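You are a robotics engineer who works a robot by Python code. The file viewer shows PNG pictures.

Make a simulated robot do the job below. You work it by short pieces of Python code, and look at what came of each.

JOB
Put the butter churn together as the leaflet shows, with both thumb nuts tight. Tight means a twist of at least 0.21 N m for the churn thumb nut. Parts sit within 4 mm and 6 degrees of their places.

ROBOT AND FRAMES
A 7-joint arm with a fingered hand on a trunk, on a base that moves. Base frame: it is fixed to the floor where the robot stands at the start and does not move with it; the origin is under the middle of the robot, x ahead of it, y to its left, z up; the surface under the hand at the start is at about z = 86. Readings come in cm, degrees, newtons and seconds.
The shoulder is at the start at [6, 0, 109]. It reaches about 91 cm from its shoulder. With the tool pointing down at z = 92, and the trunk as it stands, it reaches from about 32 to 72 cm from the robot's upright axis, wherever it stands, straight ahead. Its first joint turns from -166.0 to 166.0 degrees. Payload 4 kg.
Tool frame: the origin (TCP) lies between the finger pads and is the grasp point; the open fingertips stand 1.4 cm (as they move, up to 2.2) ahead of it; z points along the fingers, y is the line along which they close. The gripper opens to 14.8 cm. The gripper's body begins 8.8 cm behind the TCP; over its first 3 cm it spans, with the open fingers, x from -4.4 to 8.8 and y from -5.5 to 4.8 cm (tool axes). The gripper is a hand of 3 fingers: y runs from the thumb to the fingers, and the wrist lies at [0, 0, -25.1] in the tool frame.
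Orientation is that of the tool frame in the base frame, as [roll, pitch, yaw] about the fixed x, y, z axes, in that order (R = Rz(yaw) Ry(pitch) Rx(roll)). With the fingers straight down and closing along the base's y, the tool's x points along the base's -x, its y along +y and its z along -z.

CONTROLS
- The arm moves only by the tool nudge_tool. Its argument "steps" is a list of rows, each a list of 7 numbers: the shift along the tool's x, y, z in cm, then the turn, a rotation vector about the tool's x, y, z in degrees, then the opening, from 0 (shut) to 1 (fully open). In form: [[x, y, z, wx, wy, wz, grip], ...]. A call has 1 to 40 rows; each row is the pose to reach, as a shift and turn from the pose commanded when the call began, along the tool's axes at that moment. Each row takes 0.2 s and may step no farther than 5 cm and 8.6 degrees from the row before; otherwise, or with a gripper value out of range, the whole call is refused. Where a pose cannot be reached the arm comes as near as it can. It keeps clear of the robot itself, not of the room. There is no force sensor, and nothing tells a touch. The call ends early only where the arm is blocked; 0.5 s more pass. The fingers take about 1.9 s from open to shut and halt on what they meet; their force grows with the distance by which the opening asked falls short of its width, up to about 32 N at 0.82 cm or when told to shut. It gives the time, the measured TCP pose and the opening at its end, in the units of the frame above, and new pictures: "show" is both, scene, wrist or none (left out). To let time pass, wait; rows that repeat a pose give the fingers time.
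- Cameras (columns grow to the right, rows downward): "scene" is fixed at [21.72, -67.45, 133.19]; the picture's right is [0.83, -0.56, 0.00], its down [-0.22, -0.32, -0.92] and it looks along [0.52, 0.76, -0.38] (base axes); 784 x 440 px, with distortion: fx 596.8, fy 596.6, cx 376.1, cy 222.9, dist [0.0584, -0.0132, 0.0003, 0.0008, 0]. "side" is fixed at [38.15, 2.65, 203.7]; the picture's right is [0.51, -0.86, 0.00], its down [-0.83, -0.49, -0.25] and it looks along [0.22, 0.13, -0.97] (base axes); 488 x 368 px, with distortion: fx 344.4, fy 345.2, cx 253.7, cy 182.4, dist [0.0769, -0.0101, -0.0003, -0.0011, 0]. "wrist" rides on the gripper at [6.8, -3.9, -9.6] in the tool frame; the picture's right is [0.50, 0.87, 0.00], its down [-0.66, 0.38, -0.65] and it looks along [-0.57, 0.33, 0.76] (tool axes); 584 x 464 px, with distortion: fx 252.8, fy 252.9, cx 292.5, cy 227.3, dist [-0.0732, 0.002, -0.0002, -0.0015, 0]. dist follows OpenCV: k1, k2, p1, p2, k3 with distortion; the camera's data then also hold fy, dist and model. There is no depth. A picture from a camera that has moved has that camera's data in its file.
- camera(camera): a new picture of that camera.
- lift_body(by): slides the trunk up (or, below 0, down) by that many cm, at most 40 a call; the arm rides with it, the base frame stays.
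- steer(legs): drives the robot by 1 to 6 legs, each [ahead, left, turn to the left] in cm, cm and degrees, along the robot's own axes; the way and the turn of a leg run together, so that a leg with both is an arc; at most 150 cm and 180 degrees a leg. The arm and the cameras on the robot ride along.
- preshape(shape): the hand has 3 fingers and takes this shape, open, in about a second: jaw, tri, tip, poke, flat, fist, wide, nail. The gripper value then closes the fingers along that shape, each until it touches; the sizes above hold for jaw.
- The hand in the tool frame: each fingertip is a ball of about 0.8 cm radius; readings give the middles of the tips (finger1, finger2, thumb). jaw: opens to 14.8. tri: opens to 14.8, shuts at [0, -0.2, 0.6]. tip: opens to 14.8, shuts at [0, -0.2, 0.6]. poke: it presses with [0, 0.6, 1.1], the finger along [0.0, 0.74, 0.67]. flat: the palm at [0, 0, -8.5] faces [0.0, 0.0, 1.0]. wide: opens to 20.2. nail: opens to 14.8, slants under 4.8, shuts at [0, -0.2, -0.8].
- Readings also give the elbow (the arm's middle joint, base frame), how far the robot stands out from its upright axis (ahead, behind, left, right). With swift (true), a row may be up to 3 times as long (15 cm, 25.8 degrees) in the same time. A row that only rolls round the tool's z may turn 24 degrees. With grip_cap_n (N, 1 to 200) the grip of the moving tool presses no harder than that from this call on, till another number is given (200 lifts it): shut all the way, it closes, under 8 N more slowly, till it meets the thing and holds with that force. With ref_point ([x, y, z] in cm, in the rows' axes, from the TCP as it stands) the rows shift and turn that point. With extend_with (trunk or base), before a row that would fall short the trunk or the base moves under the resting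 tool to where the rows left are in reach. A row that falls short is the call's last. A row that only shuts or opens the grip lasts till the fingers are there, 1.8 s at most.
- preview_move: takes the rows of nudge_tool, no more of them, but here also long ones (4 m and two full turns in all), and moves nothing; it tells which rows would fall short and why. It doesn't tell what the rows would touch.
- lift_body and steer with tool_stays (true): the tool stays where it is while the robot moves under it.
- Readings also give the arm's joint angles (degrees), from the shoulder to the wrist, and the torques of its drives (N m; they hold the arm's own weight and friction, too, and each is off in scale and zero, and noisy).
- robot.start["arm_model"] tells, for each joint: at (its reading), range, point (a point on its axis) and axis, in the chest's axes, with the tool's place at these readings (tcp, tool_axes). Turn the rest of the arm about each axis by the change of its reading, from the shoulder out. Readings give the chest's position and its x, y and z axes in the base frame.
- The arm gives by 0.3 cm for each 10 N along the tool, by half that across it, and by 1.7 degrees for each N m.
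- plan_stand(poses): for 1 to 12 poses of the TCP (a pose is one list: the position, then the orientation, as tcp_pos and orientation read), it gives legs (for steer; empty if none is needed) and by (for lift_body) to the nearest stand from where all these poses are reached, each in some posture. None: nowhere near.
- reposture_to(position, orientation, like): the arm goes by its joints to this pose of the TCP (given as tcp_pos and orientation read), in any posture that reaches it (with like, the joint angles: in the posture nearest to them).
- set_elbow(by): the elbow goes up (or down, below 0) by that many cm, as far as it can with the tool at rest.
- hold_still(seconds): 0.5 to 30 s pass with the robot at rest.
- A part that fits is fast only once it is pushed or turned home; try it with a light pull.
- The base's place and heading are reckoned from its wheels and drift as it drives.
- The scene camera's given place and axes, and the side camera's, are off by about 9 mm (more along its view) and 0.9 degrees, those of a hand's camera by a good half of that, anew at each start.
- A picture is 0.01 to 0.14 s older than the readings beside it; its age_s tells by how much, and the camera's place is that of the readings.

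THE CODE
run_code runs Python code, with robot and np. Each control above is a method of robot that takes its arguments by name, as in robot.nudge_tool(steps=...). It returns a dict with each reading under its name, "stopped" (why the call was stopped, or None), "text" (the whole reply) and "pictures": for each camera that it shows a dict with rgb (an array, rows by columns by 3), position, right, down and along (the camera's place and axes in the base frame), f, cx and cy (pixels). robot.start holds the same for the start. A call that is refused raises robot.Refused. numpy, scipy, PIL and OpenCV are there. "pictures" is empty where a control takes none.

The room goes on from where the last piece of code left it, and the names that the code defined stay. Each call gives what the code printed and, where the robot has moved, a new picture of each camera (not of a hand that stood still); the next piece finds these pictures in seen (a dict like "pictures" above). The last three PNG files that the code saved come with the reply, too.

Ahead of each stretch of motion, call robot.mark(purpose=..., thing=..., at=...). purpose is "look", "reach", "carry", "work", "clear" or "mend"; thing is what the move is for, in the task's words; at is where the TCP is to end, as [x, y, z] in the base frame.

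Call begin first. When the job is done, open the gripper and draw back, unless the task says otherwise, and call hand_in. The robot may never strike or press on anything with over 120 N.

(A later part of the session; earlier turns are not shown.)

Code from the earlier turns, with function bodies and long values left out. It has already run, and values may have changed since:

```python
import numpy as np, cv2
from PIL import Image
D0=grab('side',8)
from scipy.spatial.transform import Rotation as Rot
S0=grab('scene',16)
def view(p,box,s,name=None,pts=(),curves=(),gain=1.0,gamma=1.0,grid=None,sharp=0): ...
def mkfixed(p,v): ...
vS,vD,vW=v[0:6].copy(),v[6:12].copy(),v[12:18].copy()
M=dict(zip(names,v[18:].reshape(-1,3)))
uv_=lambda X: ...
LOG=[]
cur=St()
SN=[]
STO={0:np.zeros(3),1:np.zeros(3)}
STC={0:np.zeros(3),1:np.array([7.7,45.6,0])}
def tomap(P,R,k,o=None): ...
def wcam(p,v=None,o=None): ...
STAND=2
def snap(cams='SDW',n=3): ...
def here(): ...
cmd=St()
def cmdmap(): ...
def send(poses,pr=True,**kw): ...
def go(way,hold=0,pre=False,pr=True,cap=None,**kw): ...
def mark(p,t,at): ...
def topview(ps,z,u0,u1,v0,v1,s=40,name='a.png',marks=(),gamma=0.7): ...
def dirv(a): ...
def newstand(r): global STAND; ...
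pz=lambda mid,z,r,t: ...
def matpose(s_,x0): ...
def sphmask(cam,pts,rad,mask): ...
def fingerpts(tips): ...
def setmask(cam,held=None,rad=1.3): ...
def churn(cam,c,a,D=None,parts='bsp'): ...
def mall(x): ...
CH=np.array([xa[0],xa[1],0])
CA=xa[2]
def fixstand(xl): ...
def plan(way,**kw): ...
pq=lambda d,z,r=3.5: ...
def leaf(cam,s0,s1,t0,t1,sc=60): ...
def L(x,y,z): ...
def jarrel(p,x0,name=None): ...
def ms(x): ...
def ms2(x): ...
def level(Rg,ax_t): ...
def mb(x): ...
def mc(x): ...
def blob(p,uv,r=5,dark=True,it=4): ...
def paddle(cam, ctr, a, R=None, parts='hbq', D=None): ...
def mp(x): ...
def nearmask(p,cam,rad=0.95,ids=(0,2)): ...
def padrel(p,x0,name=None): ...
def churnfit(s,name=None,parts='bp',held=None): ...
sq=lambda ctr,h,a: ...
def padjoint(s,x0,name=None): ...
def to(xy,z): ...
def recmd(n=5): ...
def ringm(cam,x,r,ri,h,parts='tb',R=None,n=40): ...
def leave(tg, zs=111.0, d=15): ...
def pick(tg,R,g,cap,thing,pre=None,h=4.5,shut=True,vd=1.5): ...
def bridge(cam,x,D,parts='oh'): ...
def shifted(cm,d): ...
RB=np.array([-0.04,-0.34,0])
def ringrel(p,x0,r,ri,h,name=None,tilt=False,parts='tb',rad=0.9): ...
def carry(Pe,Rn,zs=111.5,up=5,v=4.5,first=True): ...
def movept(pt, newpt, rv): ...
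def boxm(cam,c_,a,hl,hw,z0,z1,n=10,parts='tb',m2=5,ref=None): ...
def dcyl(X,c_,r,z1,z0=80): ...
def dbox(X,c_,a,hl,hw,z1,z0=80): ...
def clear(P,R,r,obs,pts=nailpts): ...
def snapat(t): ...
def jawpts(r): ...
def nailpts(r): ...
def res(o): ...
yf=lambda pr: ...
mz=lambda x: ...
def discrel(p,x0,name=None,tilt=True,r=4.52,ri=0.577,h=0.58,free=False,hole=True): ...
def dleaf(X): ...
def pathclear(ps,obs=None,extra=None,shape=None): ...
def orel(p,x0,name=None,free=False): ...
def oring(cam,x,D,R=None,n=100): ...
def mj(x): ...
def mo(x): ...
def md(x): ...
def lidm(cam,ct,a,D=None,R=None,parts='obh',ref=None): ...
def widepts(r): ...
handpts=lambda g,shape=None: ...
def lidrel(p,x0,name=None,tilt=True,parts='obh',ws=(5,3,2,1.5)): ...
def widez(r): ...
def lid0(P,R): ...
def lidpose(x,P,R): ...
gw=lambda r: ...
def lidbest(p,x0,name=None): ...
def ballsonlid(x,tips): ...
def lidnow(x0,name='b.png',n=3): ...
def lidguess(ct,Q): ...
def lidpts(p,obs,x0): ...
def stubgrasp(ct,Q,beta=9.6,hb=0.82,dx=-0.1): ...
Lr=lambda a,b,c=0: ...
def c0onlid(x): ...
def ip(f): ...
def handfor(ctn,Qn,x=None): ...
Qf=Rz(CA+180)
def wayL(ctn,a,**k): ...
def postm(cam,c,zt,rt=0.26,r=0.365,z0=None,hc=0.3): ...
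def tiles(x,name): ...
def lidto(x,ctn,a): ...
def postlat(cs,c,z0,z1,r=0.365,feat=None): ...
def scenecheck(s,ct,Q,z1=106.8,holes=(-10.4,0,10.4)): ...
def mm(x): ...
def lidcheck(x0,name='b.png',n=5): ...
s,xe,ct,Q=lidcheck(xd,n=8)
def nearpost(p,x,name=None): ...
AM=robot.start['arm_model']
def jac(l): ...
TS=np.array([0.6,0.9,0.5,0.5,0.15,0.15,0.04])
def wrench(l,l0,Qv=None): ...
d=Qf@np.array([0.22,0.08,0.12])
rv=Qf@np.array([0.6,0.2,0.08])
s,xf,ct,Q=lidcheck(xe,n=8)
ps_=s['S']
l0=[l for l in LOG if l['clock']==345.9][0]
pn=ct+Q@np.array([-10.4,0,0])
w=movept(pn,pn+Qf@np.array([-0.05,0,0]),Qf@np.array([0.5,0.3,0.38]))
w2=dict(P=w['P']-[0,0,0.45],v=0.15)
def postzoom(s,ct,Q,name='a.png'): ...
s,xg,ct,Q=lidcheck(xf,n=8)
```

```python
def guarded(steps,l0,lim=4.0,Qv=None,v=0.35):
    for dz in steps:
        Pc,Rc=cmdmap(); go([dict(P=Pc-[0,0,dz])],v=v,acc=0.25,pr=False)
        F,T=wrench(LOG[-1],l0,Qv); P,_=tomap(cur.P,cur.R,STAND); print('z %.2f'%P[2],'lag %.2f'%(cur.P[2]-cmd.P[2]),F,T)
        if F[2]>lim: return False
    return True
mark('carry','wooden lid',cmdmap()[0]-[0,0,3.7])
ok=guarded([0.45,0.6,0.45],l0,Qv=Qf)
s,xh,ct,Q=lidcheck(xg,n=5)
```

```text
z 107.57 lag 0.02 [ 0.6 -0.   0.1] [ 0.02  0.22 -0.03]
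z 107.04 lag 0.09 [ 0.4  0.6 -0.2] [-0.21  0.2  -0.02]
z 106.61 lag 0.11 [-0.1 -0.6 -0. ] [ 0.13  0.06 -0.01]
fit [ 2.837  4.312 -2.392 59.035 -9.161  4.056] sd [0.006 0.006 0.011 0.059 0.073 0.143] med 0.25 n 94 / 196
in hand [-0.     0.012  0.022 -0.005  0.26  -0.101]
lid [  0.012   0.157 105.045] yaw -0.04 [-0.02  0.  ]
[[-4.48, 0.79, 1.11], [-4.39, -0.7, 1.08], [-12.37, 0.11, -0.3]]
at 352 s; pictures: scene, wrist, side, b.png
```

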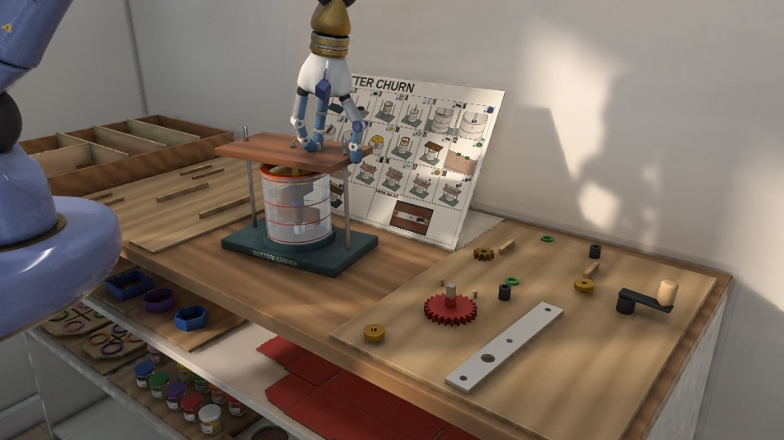

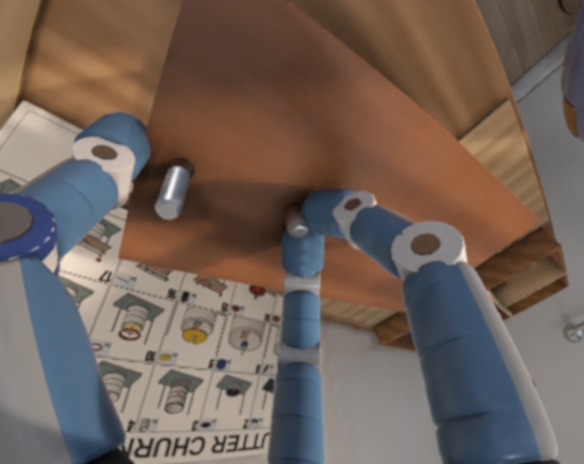

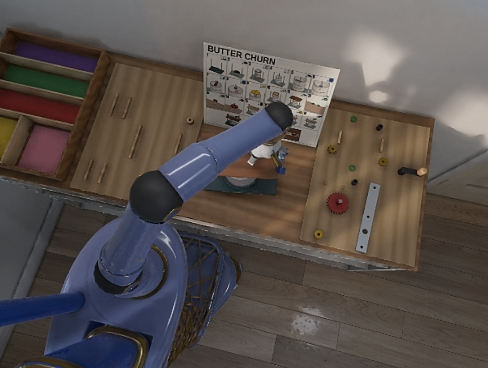

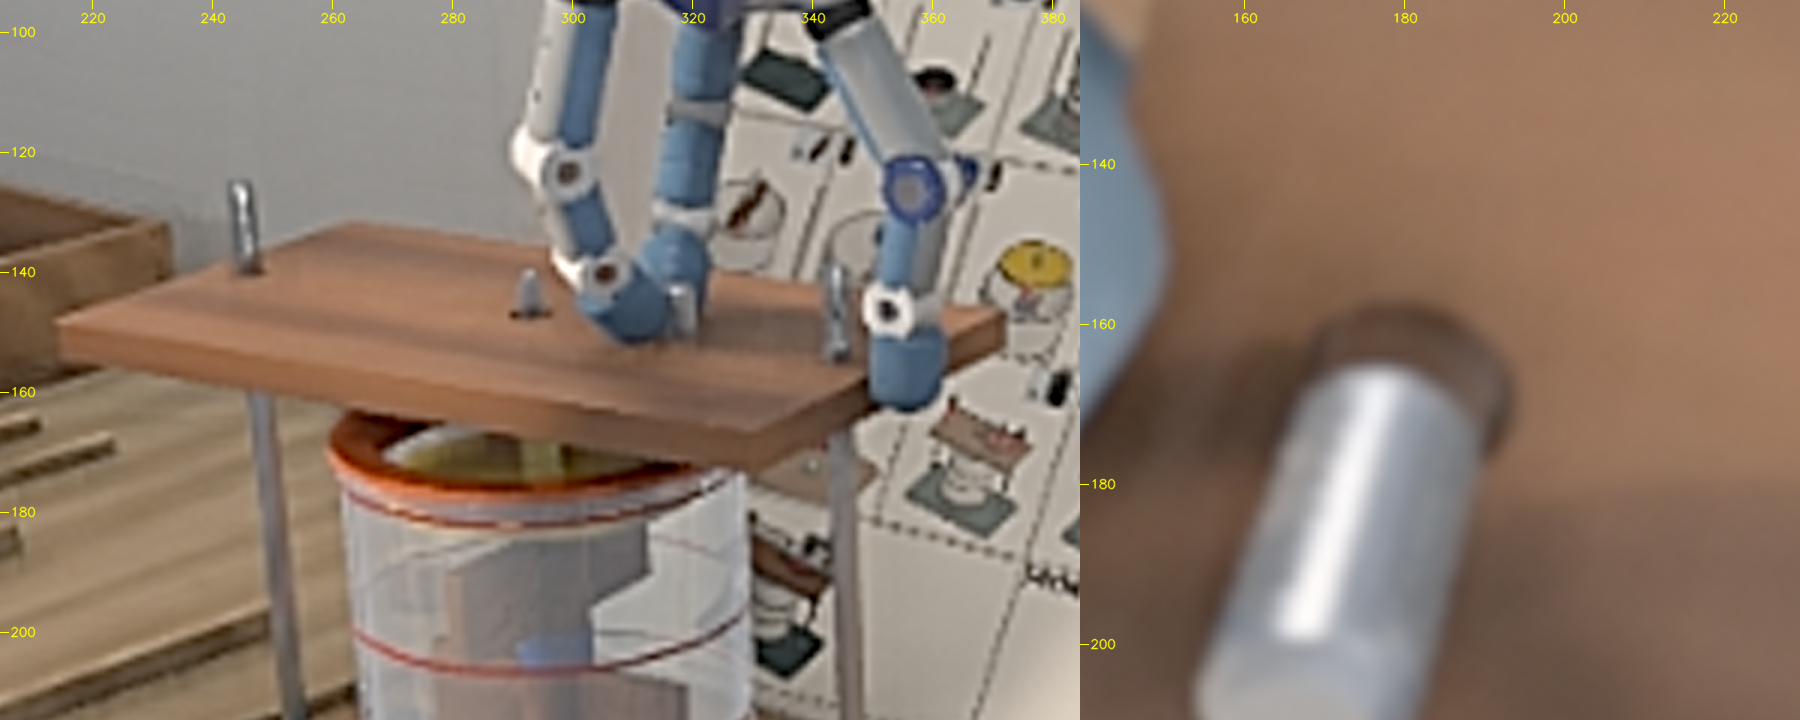

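```python
ok=guarded([1.95,0.25,0.2],l0,lim=2.5,Qv=Qf,v=0.6)
s,xi,ct,Q=lidcheck(xh,n=5)
```

```text
z 104.51 lag -0.04 [-0.5 -0.9  0.5] [ 0.2  -0.07  0.  ]
z 104.30 lag 0.00 [ 0.3 -0.2  0.6] [ 0.09  0.16 -0.04]
z 104.26 lag 0.16 [ 0.2 -0.3  3. ] [ 0.03  0.19 -0.07]
fit [ 2.855  4.315 -2.353 58.914 -8.943  4.   ] sd [0.006 0.006 0.01  0.057 0.063 0.149] med 0.22 n 93 / 196
in hand [ 0.019  0.002  0.039 -0.121  0.218 -0.057]
lid [ -0.01    0.013 102.879] yaw -0.29 [ 0.31 -0.04]
[[-4.48, 0.8, 1.09], [-4.38, -0.69, 1.05], [-12.38, 0.1, -0.29]]
at 355 s; pictures: scene, wrist, side, b.png
```

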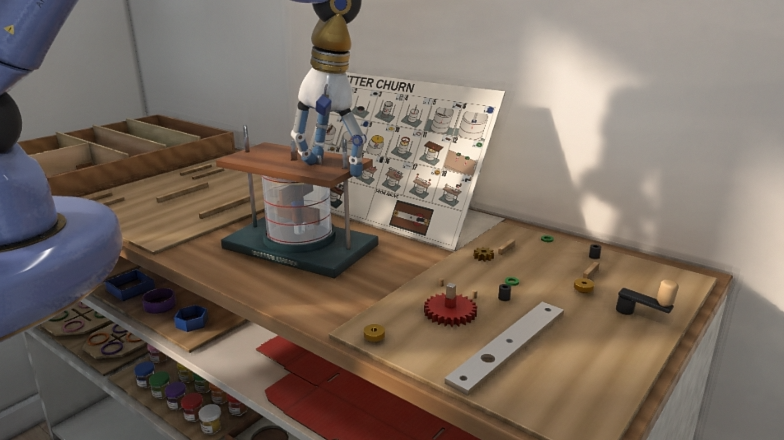

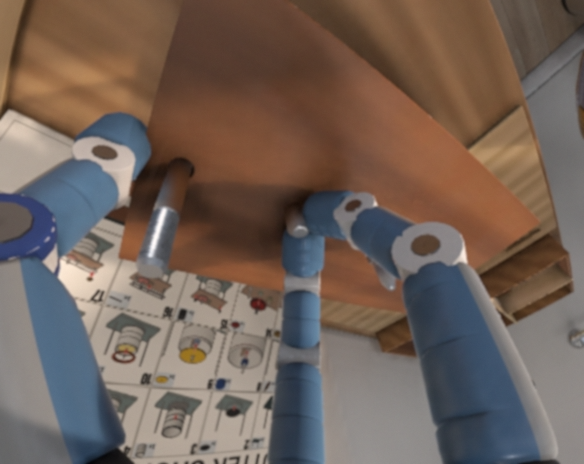

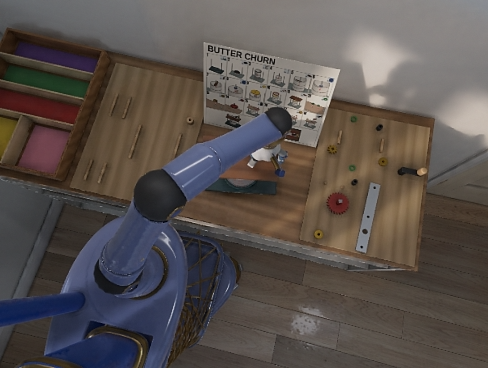

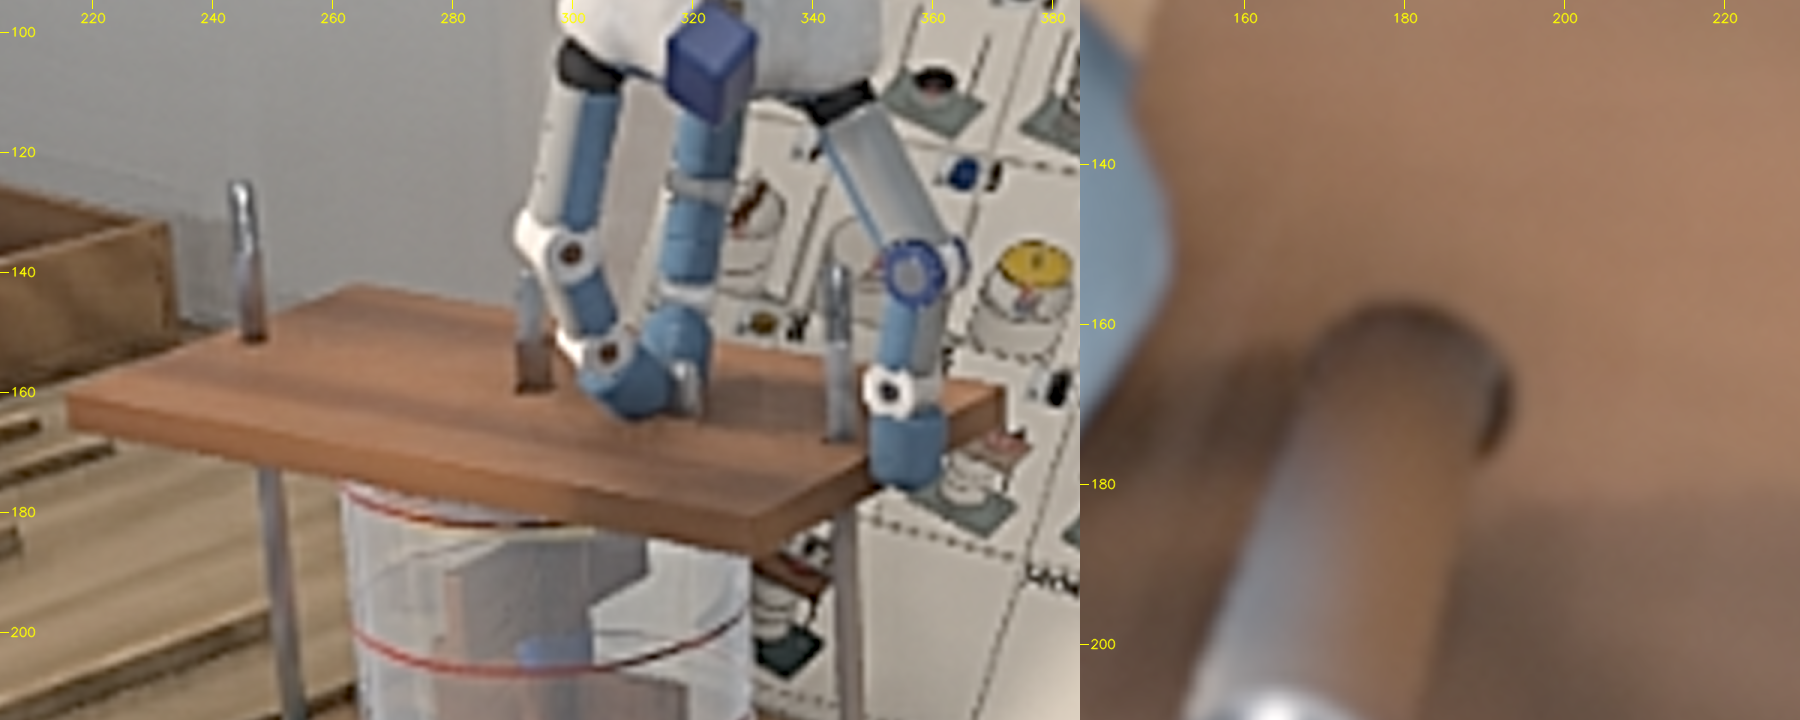

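```python
Pc,Rc=cmdmap(); mark('clear','wooden lid',Pc+[0,0,8])
send([(Pc,Rc,0.76)],grip_cap_n=18); print(*wrench(LOG[-1],l0,Qf))
s=snap(n=6); p=s['W']; P,R=here(); xj=lidrel(p,xi,'b.png',parts='oh',ws=(4,2.5,1.5)); ct,Q=lidpose(xj,P,R); print('lid',np.round(Qf.T@(ct-[CH[0],CH[1],0]),3),'yaw %.2f'%(np.degrees(np.arctan2(Q[1,0],Q[0,0]))-180-CA),np.round(np.degrees(Q[2,:2]),2)); print(ballsonlid(xj,p['tips']))
```

```text
t 358.1 map [ 67.56  19.03 104.15] phi 57.1 meas-cmd [0.13 0.12 0.05] [ 0.31 -0.16 -0.31] w 15.32 g 0.760 
  q [37.7, 32.3, 2.8, 85.9, 5.1, 70.0, -138.4] tq [-0.3, -15.04, 0.33, -6.3, 0.12, 0.11, -0.03] chest z 114.34 
  tips [[7.38, 4.18, 0.56], [-7.49, 4.2, 0.37], [0.06, -8.52, 0.45]]
[-0.  -0.5  2.9] [ 0.13 -0.01 -0.02]
fit [ 2.853  4.345 -2.265 59.065 -9.322  3.825] sd [0.006 0.004 0.008 0.048 0.058 0.113] med 0.12 n 130 / 196
lid [  0.048   0.172 102.856] yaw -0.09 [ 0.2  -0.23]
[[ -1.43   7.62   1.68]
 [ -1.17  -7.25   1.53]
 [-13.82   0.12  -0.58]]
at 358 s; pictures: scene, wrist, side, b.png
```

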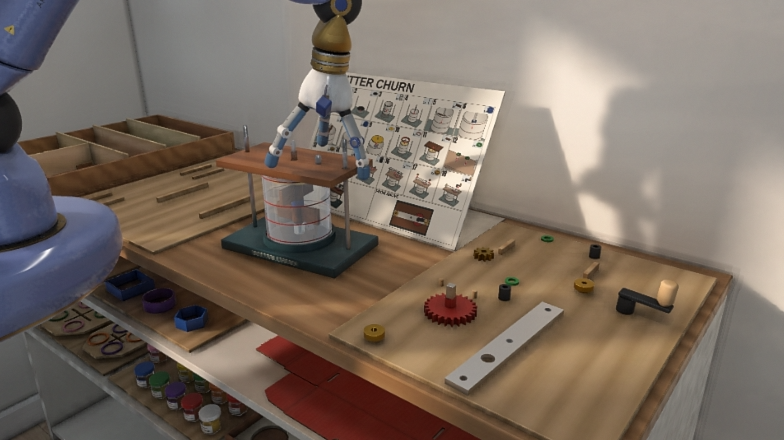

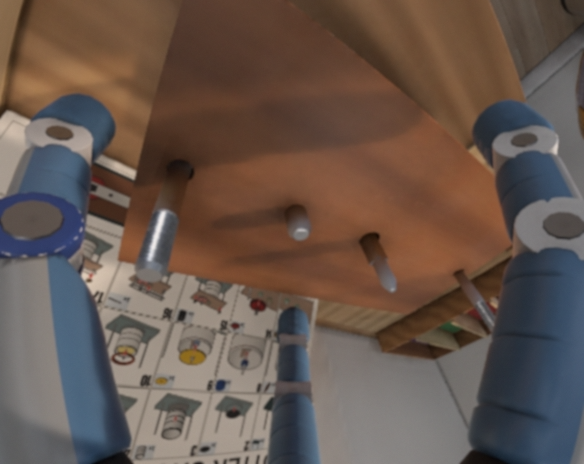

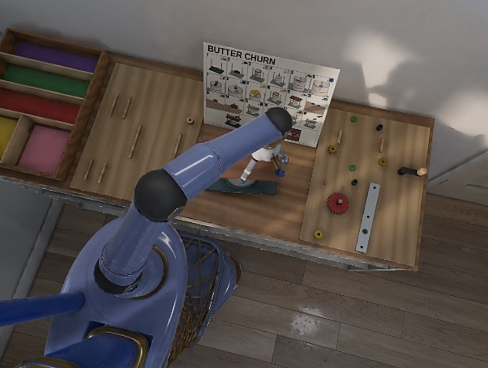

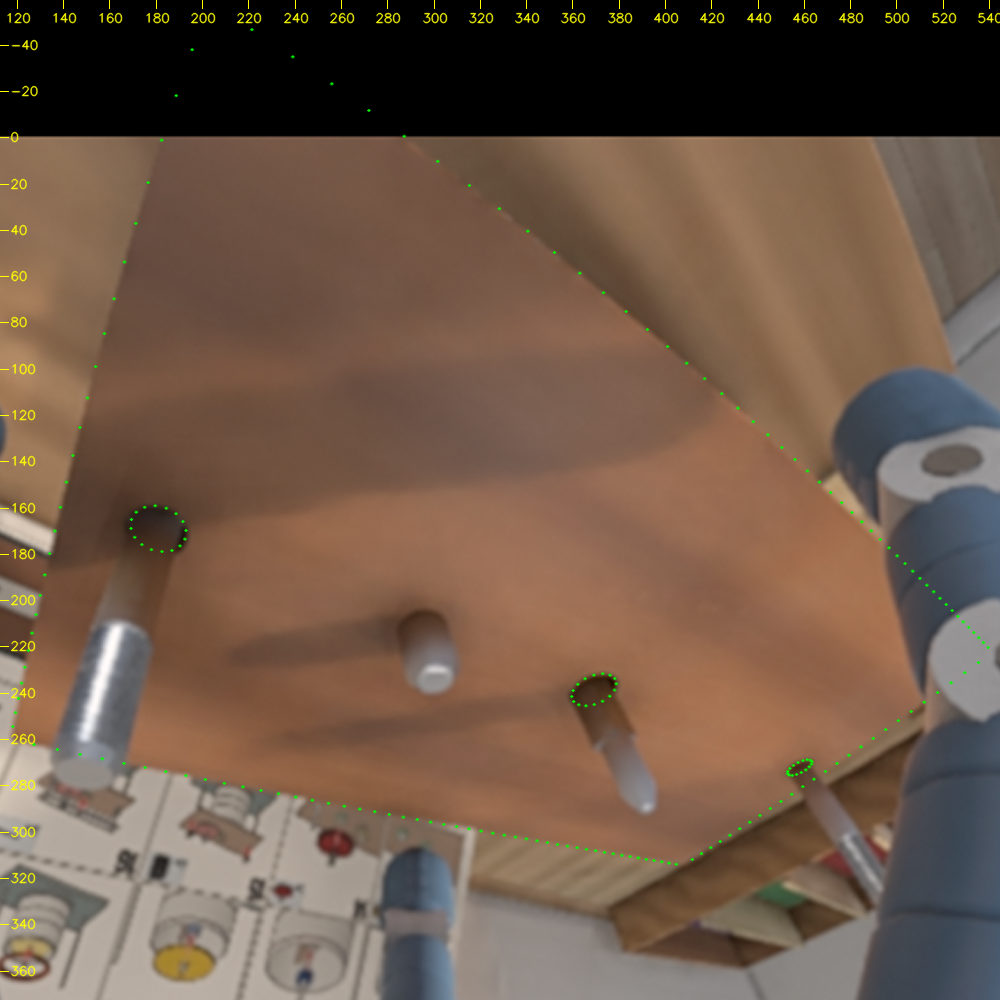

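```python
def leafview(cam,a0,a1,b0,b1,W=1500,gamma=0.9,sharp=1.0):
    TL,TR,BL=M['leafTL'],M['leafTR'],M['leafBL']; ex=TR-TL; ey=BL-TL
    H=int(W*(b1-b0)*np.linalg.norm(ey)/((a1-a0)*np.linalg.norm(ex))); aa,bb=np.meshgrid(np.linspace(a0,a1,W),np.linspace(b0,b1,H))
    X=TL+aa[...,None]*ex+bb[...,None]*ey; q=cam.proj(X).astype(np.float32); im=cam.p['f32'].astype(np.float32); im=im+sharp*(im-cv2.GaussianBlur(im,(0,0),1.2))
    return (255*np.clip(cv2.remap(im,q[...,0],q[...,1],cv2.INTER_CUBIC)/255,0,1)**gamma).astype(np.uint8)
# the closest clear hand-camera views of the lower half of the leaflet
TL,TR,BL=M['leafTL'],M['leafTR'],M['leafBL']; cand=[]
for s_ in SN:
    q=s_.get('W')
    if q is None or 'P2' not in q: continue
    c=wcam(q); X=np.array([TL+a*(TR-TL)+b*(BL-TL) for a in (0.1,0.5,0.9) for b in (0.55,0.9)]); d=X-c.pos
    if (d@c.R[2]).min()<3: continue
    uv=c.proj(X); ins=((uv[:,0]>60)&(uv[:,0]<520)&(uv[:,1]>0)&(uv[:,1]<464)).sum()
    if ins>=4: cand.append((round(float(np.linalg.norm(d,axis=1).mean()),1),q['clock'],ins,q))
cand.sort(key=lambda a:a[0]); print([c[:3] for c in cand[:25]])
Image.fromarray(leafview(mkfixed(S0,vS) if isinstance(S0,dict) else S0,0,1,0.3,1,1700)).save('a.png')
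q=[s_['W'] for s_ in SN if 'W' in s_ and s_['W']['clock']==342.6][-1]; Image.fromarray(leafview(wcam(q),0,1,0.3,1,1700)).save('b.png')
q=[s_['W'] for s_ in SN if 'W' in s_ and s_['W']['clock']==309.2][-1]; Image.fromarray(leafview(wcam(q),0,0.7,0.3,1,1200)).save('c.png')
```

```text
[(28.7, 114.5, np.int64(5)), (32.6, 105.4, np.int64(4)), (32.9, 130.5, np.int64(6)), (32.9, 131.0, np.int64(6)), (33.7, 225.1, np.int64(6)), (34.1, 354.6, np.int64(4)), (34.1, 358.1, np.int64(4)), (34.2, 129.2, np.int64(6)), (34.3, 262.1, np.int64(6)), (34.9, 245.3, np.int64(6)), (35.0, 188.1, np.int64(6)), (35.3, 260.9, np.int64(6)), (35.4, 352.4, np.int64(4)), (35.6, 204.6, np.int64(6)), (35.9, 145.9, np.int64(5)), (36.2, 350.0, np.int64(5)), (36.4, 243.9, np.int64(6)), (36.5, 349.0, np.int64(5)), (36.6, 347.3, np.int64(5)), (36.6, 348.2, np.int64(5)), (36.8, 162.8, np.int64(6)), (37.3, 186.5, np.int64(6)), (37.5, 345.9, np.int64(5)), (37.6, 144.4, np.int64(6)), (38.1, 242.6, np.int64(6))]
at 358 s; pictures: a.png, b.png, c.png
```

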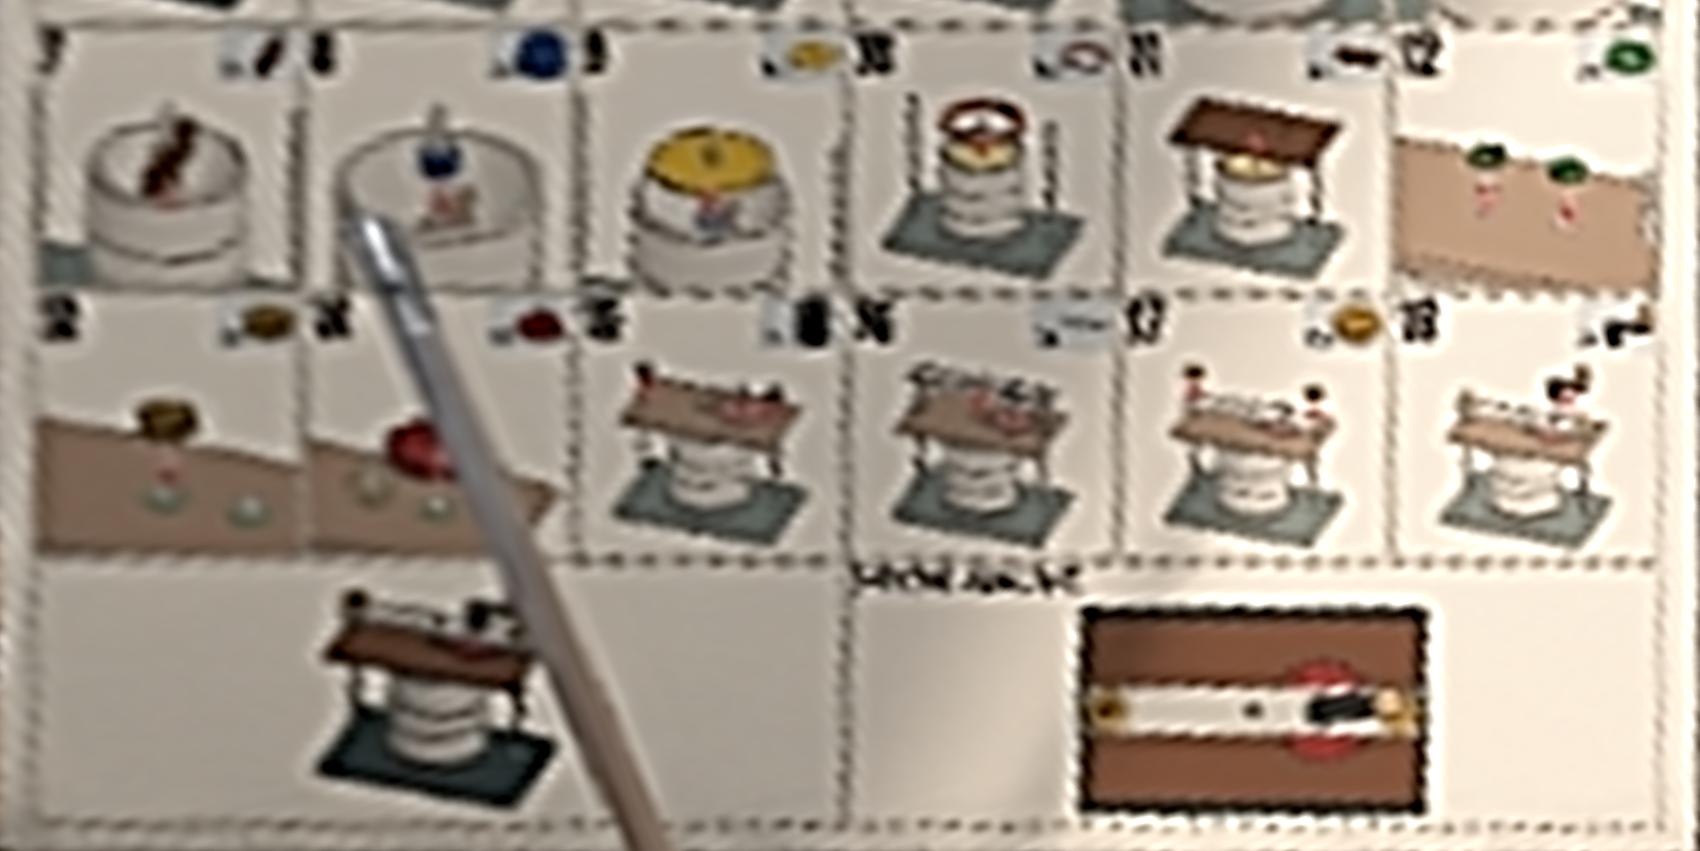

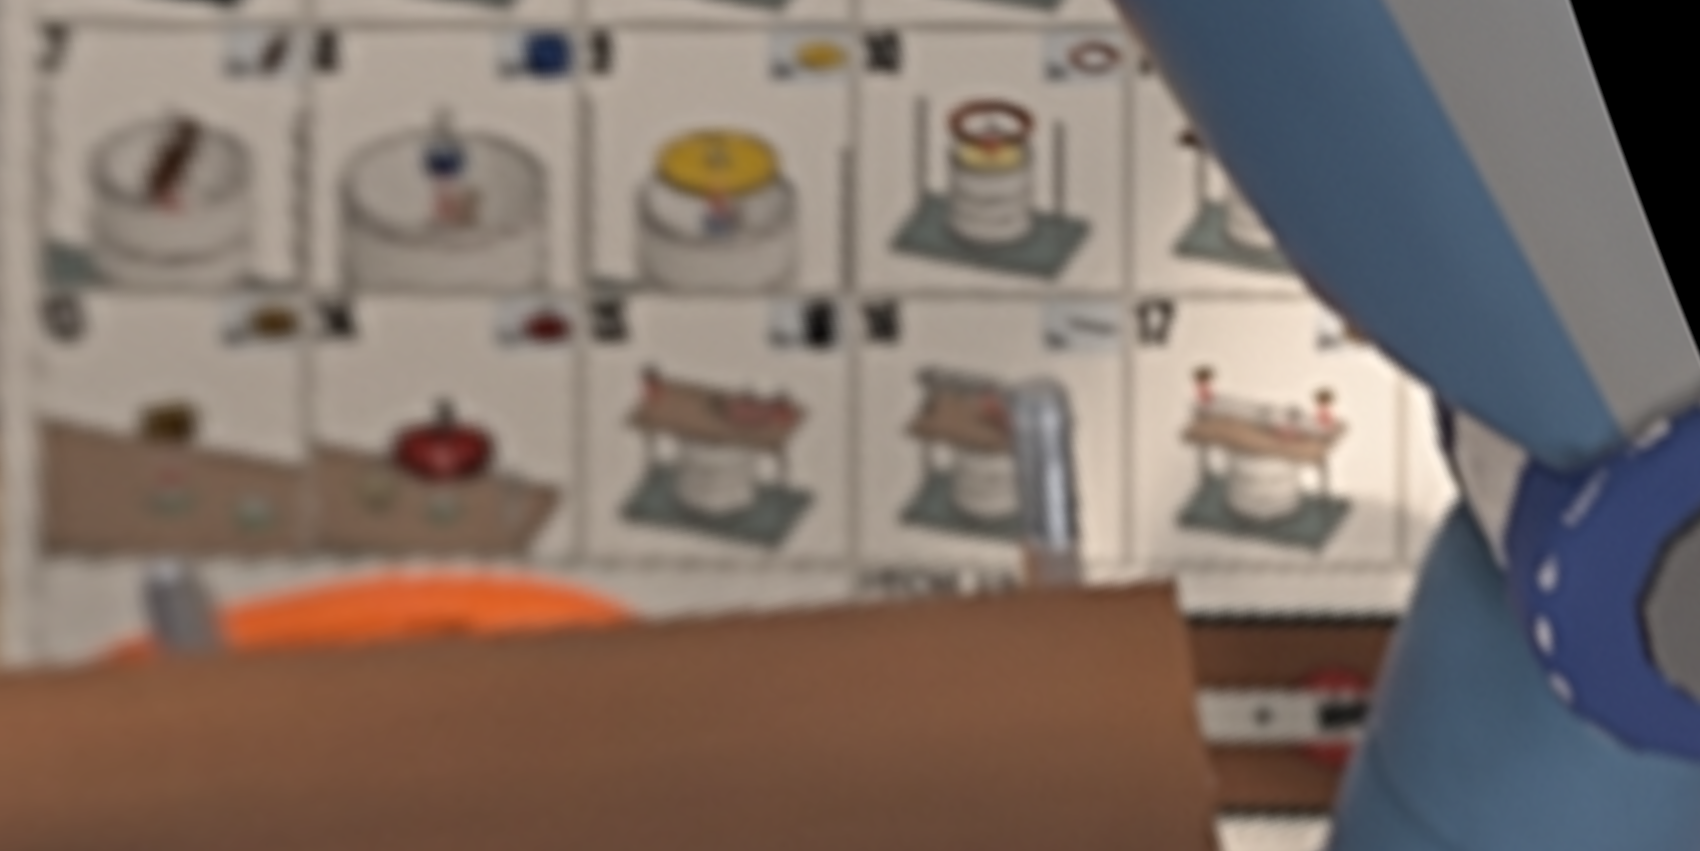

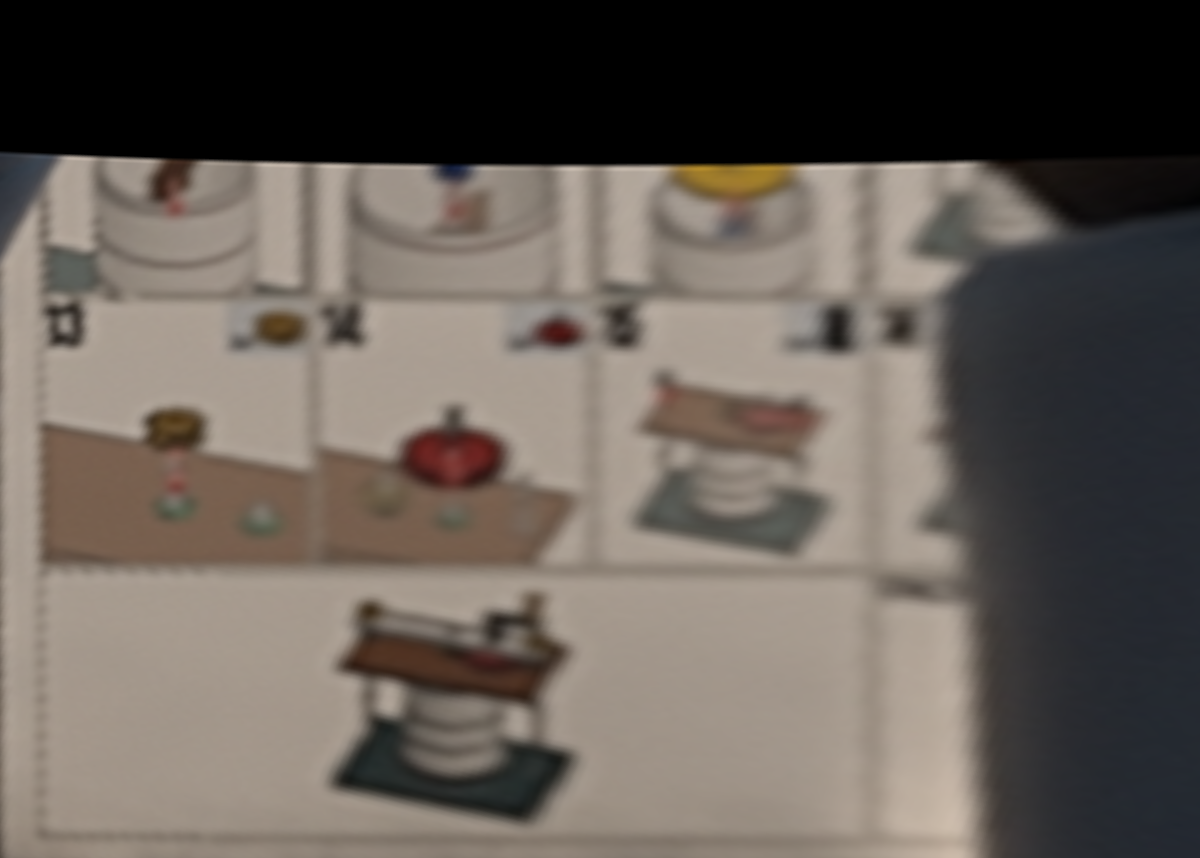

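```python
s=snap('SD',10); C={k:mkfixed(s[k],vS if k=='S' else vD) for k in 'SD'}
view(s['S'],(340,220,700,400),5,'a.png',gamma=0.8,sharp=0.7,grid=20)
topview([C['S'],C['D']],87.0,48,104,-62,-18,s=18,name='b.png')
for k,v in M.items():
    a=np.array(v,float)
    if a.ndim==1 and a[1]<5: print(k,np.round(a,2),uv_(a))
print(RB,STO,STC[STAND],uv_(tomap(STC[STAND],np.eye(3),STAND)[0]))
for l in LOG:
    pass
print(sorted(set((tuple(l['robot x, y, heading']),tuple(l['stands out'][1:])) for l in LOG if 'stands out' in l))[:3])
print(robot.plan_stand.__doc__)
```

```text
nutA [59.48 -9.13 88.25] (54.3, -26.0)
blueA [ 67.43 -28.25  88.13] (56.3, -46.6)
br_h0 [ 63.05 -23.14  87.63] (53.6, -40.5)
br_h1 [ 68.18 -21.92  87.64] (58.9, -40.8)
br_h2 [ 73.15 -20.75  87.64] (64.0, -41.1)
br_h3 [ 83.34 -18.29  87.64] (74.4, -41.7)
redtop [ 72.22 -10.    91.44] (66.2, -30.6)
greenA [86.04 -8.7  87.25] (79.8, -33.3)
greenB [103.    -0.88  87.25] (98.3, -30.8)
pinion [88.61  0.52 88.03] (84.9, -25.3)
blueB [ 96.5  -11.37  88.  ] (89.0, -38.9)
blkA [ 81.48 -11.5   88.83] (74.6, -34.7)
blkB [103.96 -10.2   88.84] (96.5, -40.0)
nutB [ 93.11 -16.71  88.22] (84.2, -43.1)
padA [ 79.87 -28.98  89.8 ] (68.0, -50.9)
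padB [ 88.1  -16.22  89.8 ] (79.6, -41.1)
boardR_FL [54.9  -4.58 86.75] (51.2, -20.3)
boardR_BR [113.4  -25.8   86.78] (101.0, -57.7)
bridge [ 73.16 -20.73  87.63  13.43] (64.0, -41.1)
stick1 [ 98.41 -13.87  17.54   2.49   0.39  88.02] (90.1, -41.9)
[-0.04 -0.34  0.  ] {0: array([0., 0., 0.]), 1: array([-0.522, -1.003, -0.244]), 2: array([-0.427, -1.007, -0.287]), 3: array([-0.322, -1.203, -0.287]), 4: array([-0.418, -0.795, -0.274]), 5: array([-1.147, -0.097, -0.245]), 6: array([-1.164, -0.335, -0.087])} [16.89 30.73  0.  ] (23.9, 24.5)
[((7.57, 45.49, 17.1), (33.6, 33.5, 31.0)), ((8.19, 60.67, 17.0), (31.0, 33.4, 30.9)), ((8.19, 60.67, 17.0), (31.0, 33.5, 30.9))]
None
at 358 s; pictures: a.png, b.png
```

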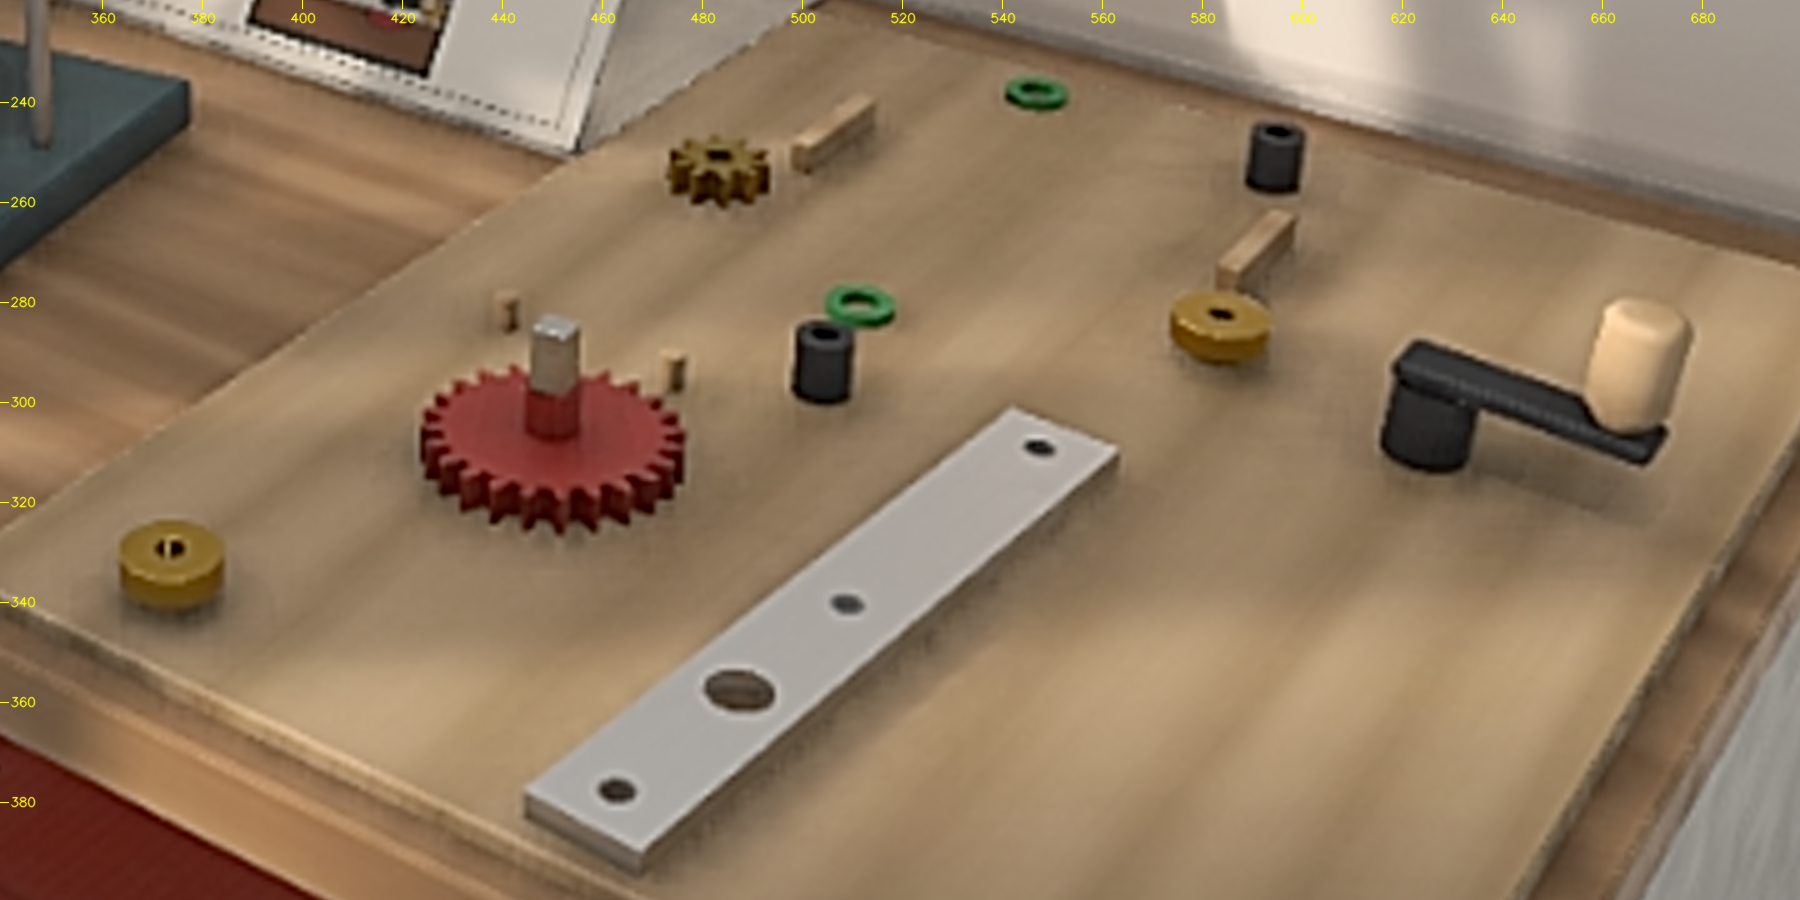

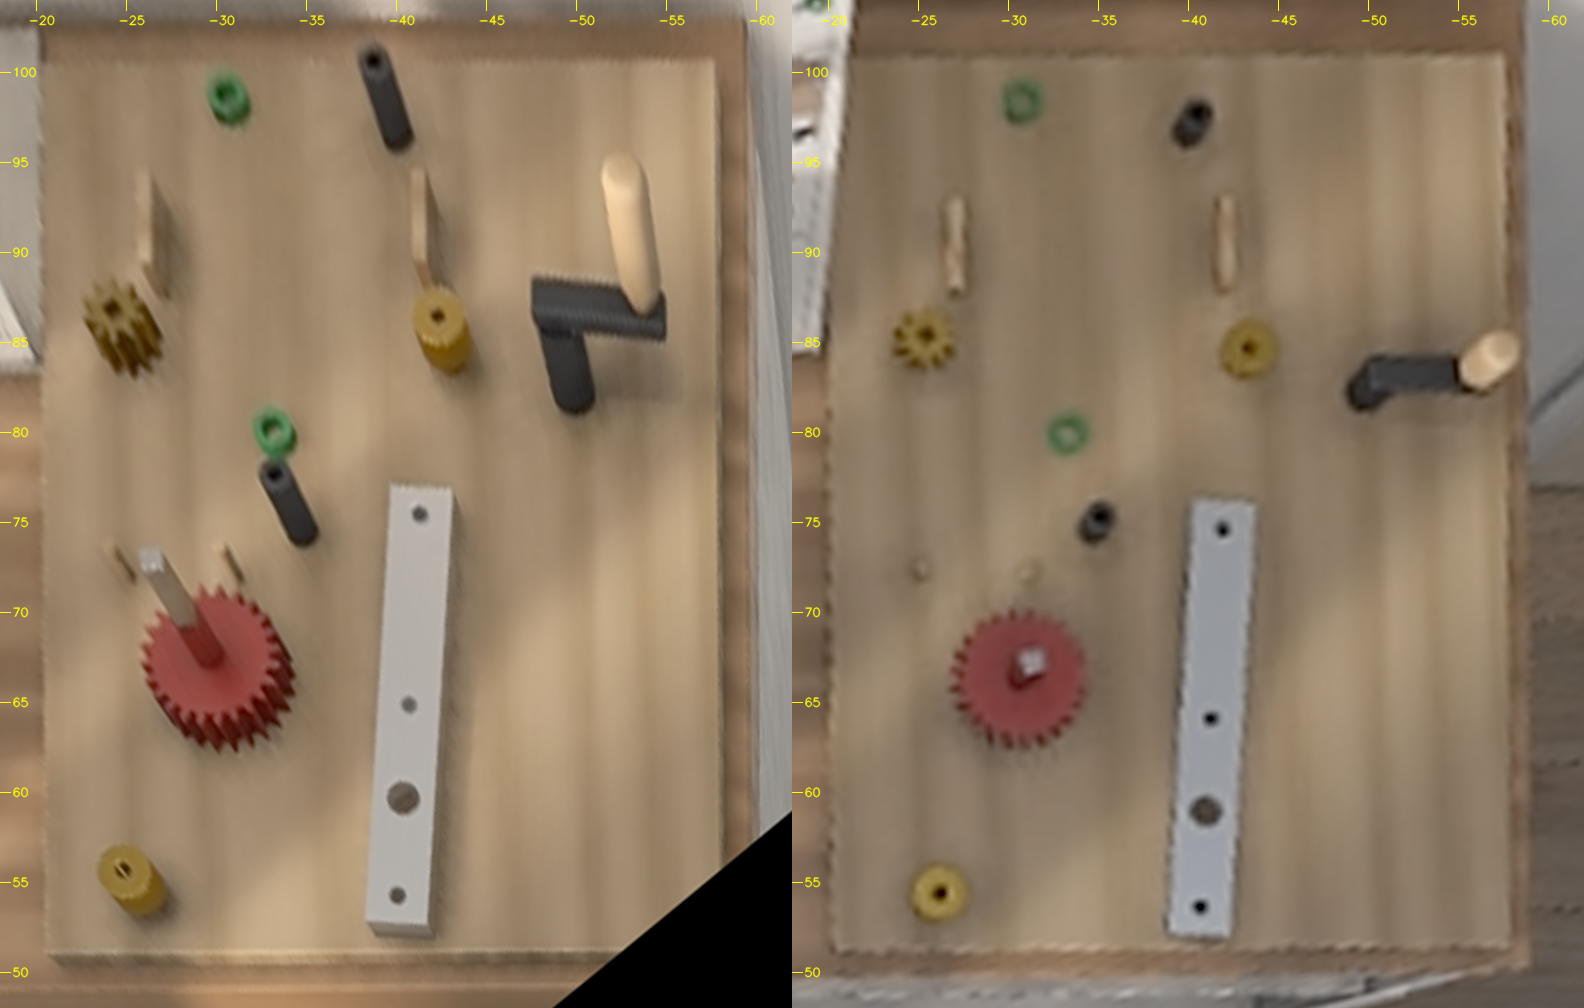

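```python
last=None
for l in LOG:
    b=tuple(np.round(l['robot x, y, heading'],0))
    if b!=last or l['stopped']:
        print(l['clock'],l['robot x, y, heading'],uv_(np.array(l['chest position'])),l['stands out'],l['chest position'][2],l['stopped']); last=b
A=np.array([l['stands out'] for l in LOG]); print(A.min(0))
Image.fromarray(cv2.resize(s['D']['rgb'],None,fx=3.2,fy=3.2,interpolation=cv2.INTER_CUBIC)).save('a.png')
Image.fromarray(cv2.resize(D0['rgb'] if isinstance(D0,dict) else D0.p['rgb'],None,fx=3.2,fy=3.2,interpolation=cv2.INTER_CUBIC)).save('b.png')
Image.fromarray(cv2.resize(S0['rgb'] if isinstance(S0,dict) else S0.p['rgb'],None,fx=2,fy=2,interpolation=cv2.INTER_CUBIC)).save('c.png')
```

```text
3.1 [7.57, 45.49, 17.1] (20.7, 41.4) [54.4, 33.6, 33.5, 31.0] 108.99 None
4.4 [10.99, 49.49, 16.9] (24.8, 44.4) [54.4, 31.6, 33.4, 30.4] 108.99 None
78.0 [8.19, 60.68, 17.0] (25.4, 55.6) [77.6, 31.0, 33.4, 30.9] 114.45 None
101.1 [14.31, 36.96, 16.9] (24.6, 31.0) [51.6, 31.3, 33.5, 29.8] 114.23 None
152.7 [29.99, -13.71, 16.9] (24.8, -22.2) [52.8, 31.3, 33.3, 33.4] 114.37 None
232.0 [16.75, 31.07, 16.6] (25.1, 24.5) [53.0, 31.3, 33.3, 30.0] 114.33 None
[38.5 31.  33.3 28.4]
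at 358 s; pictures: a.png, b.png, c.png
```

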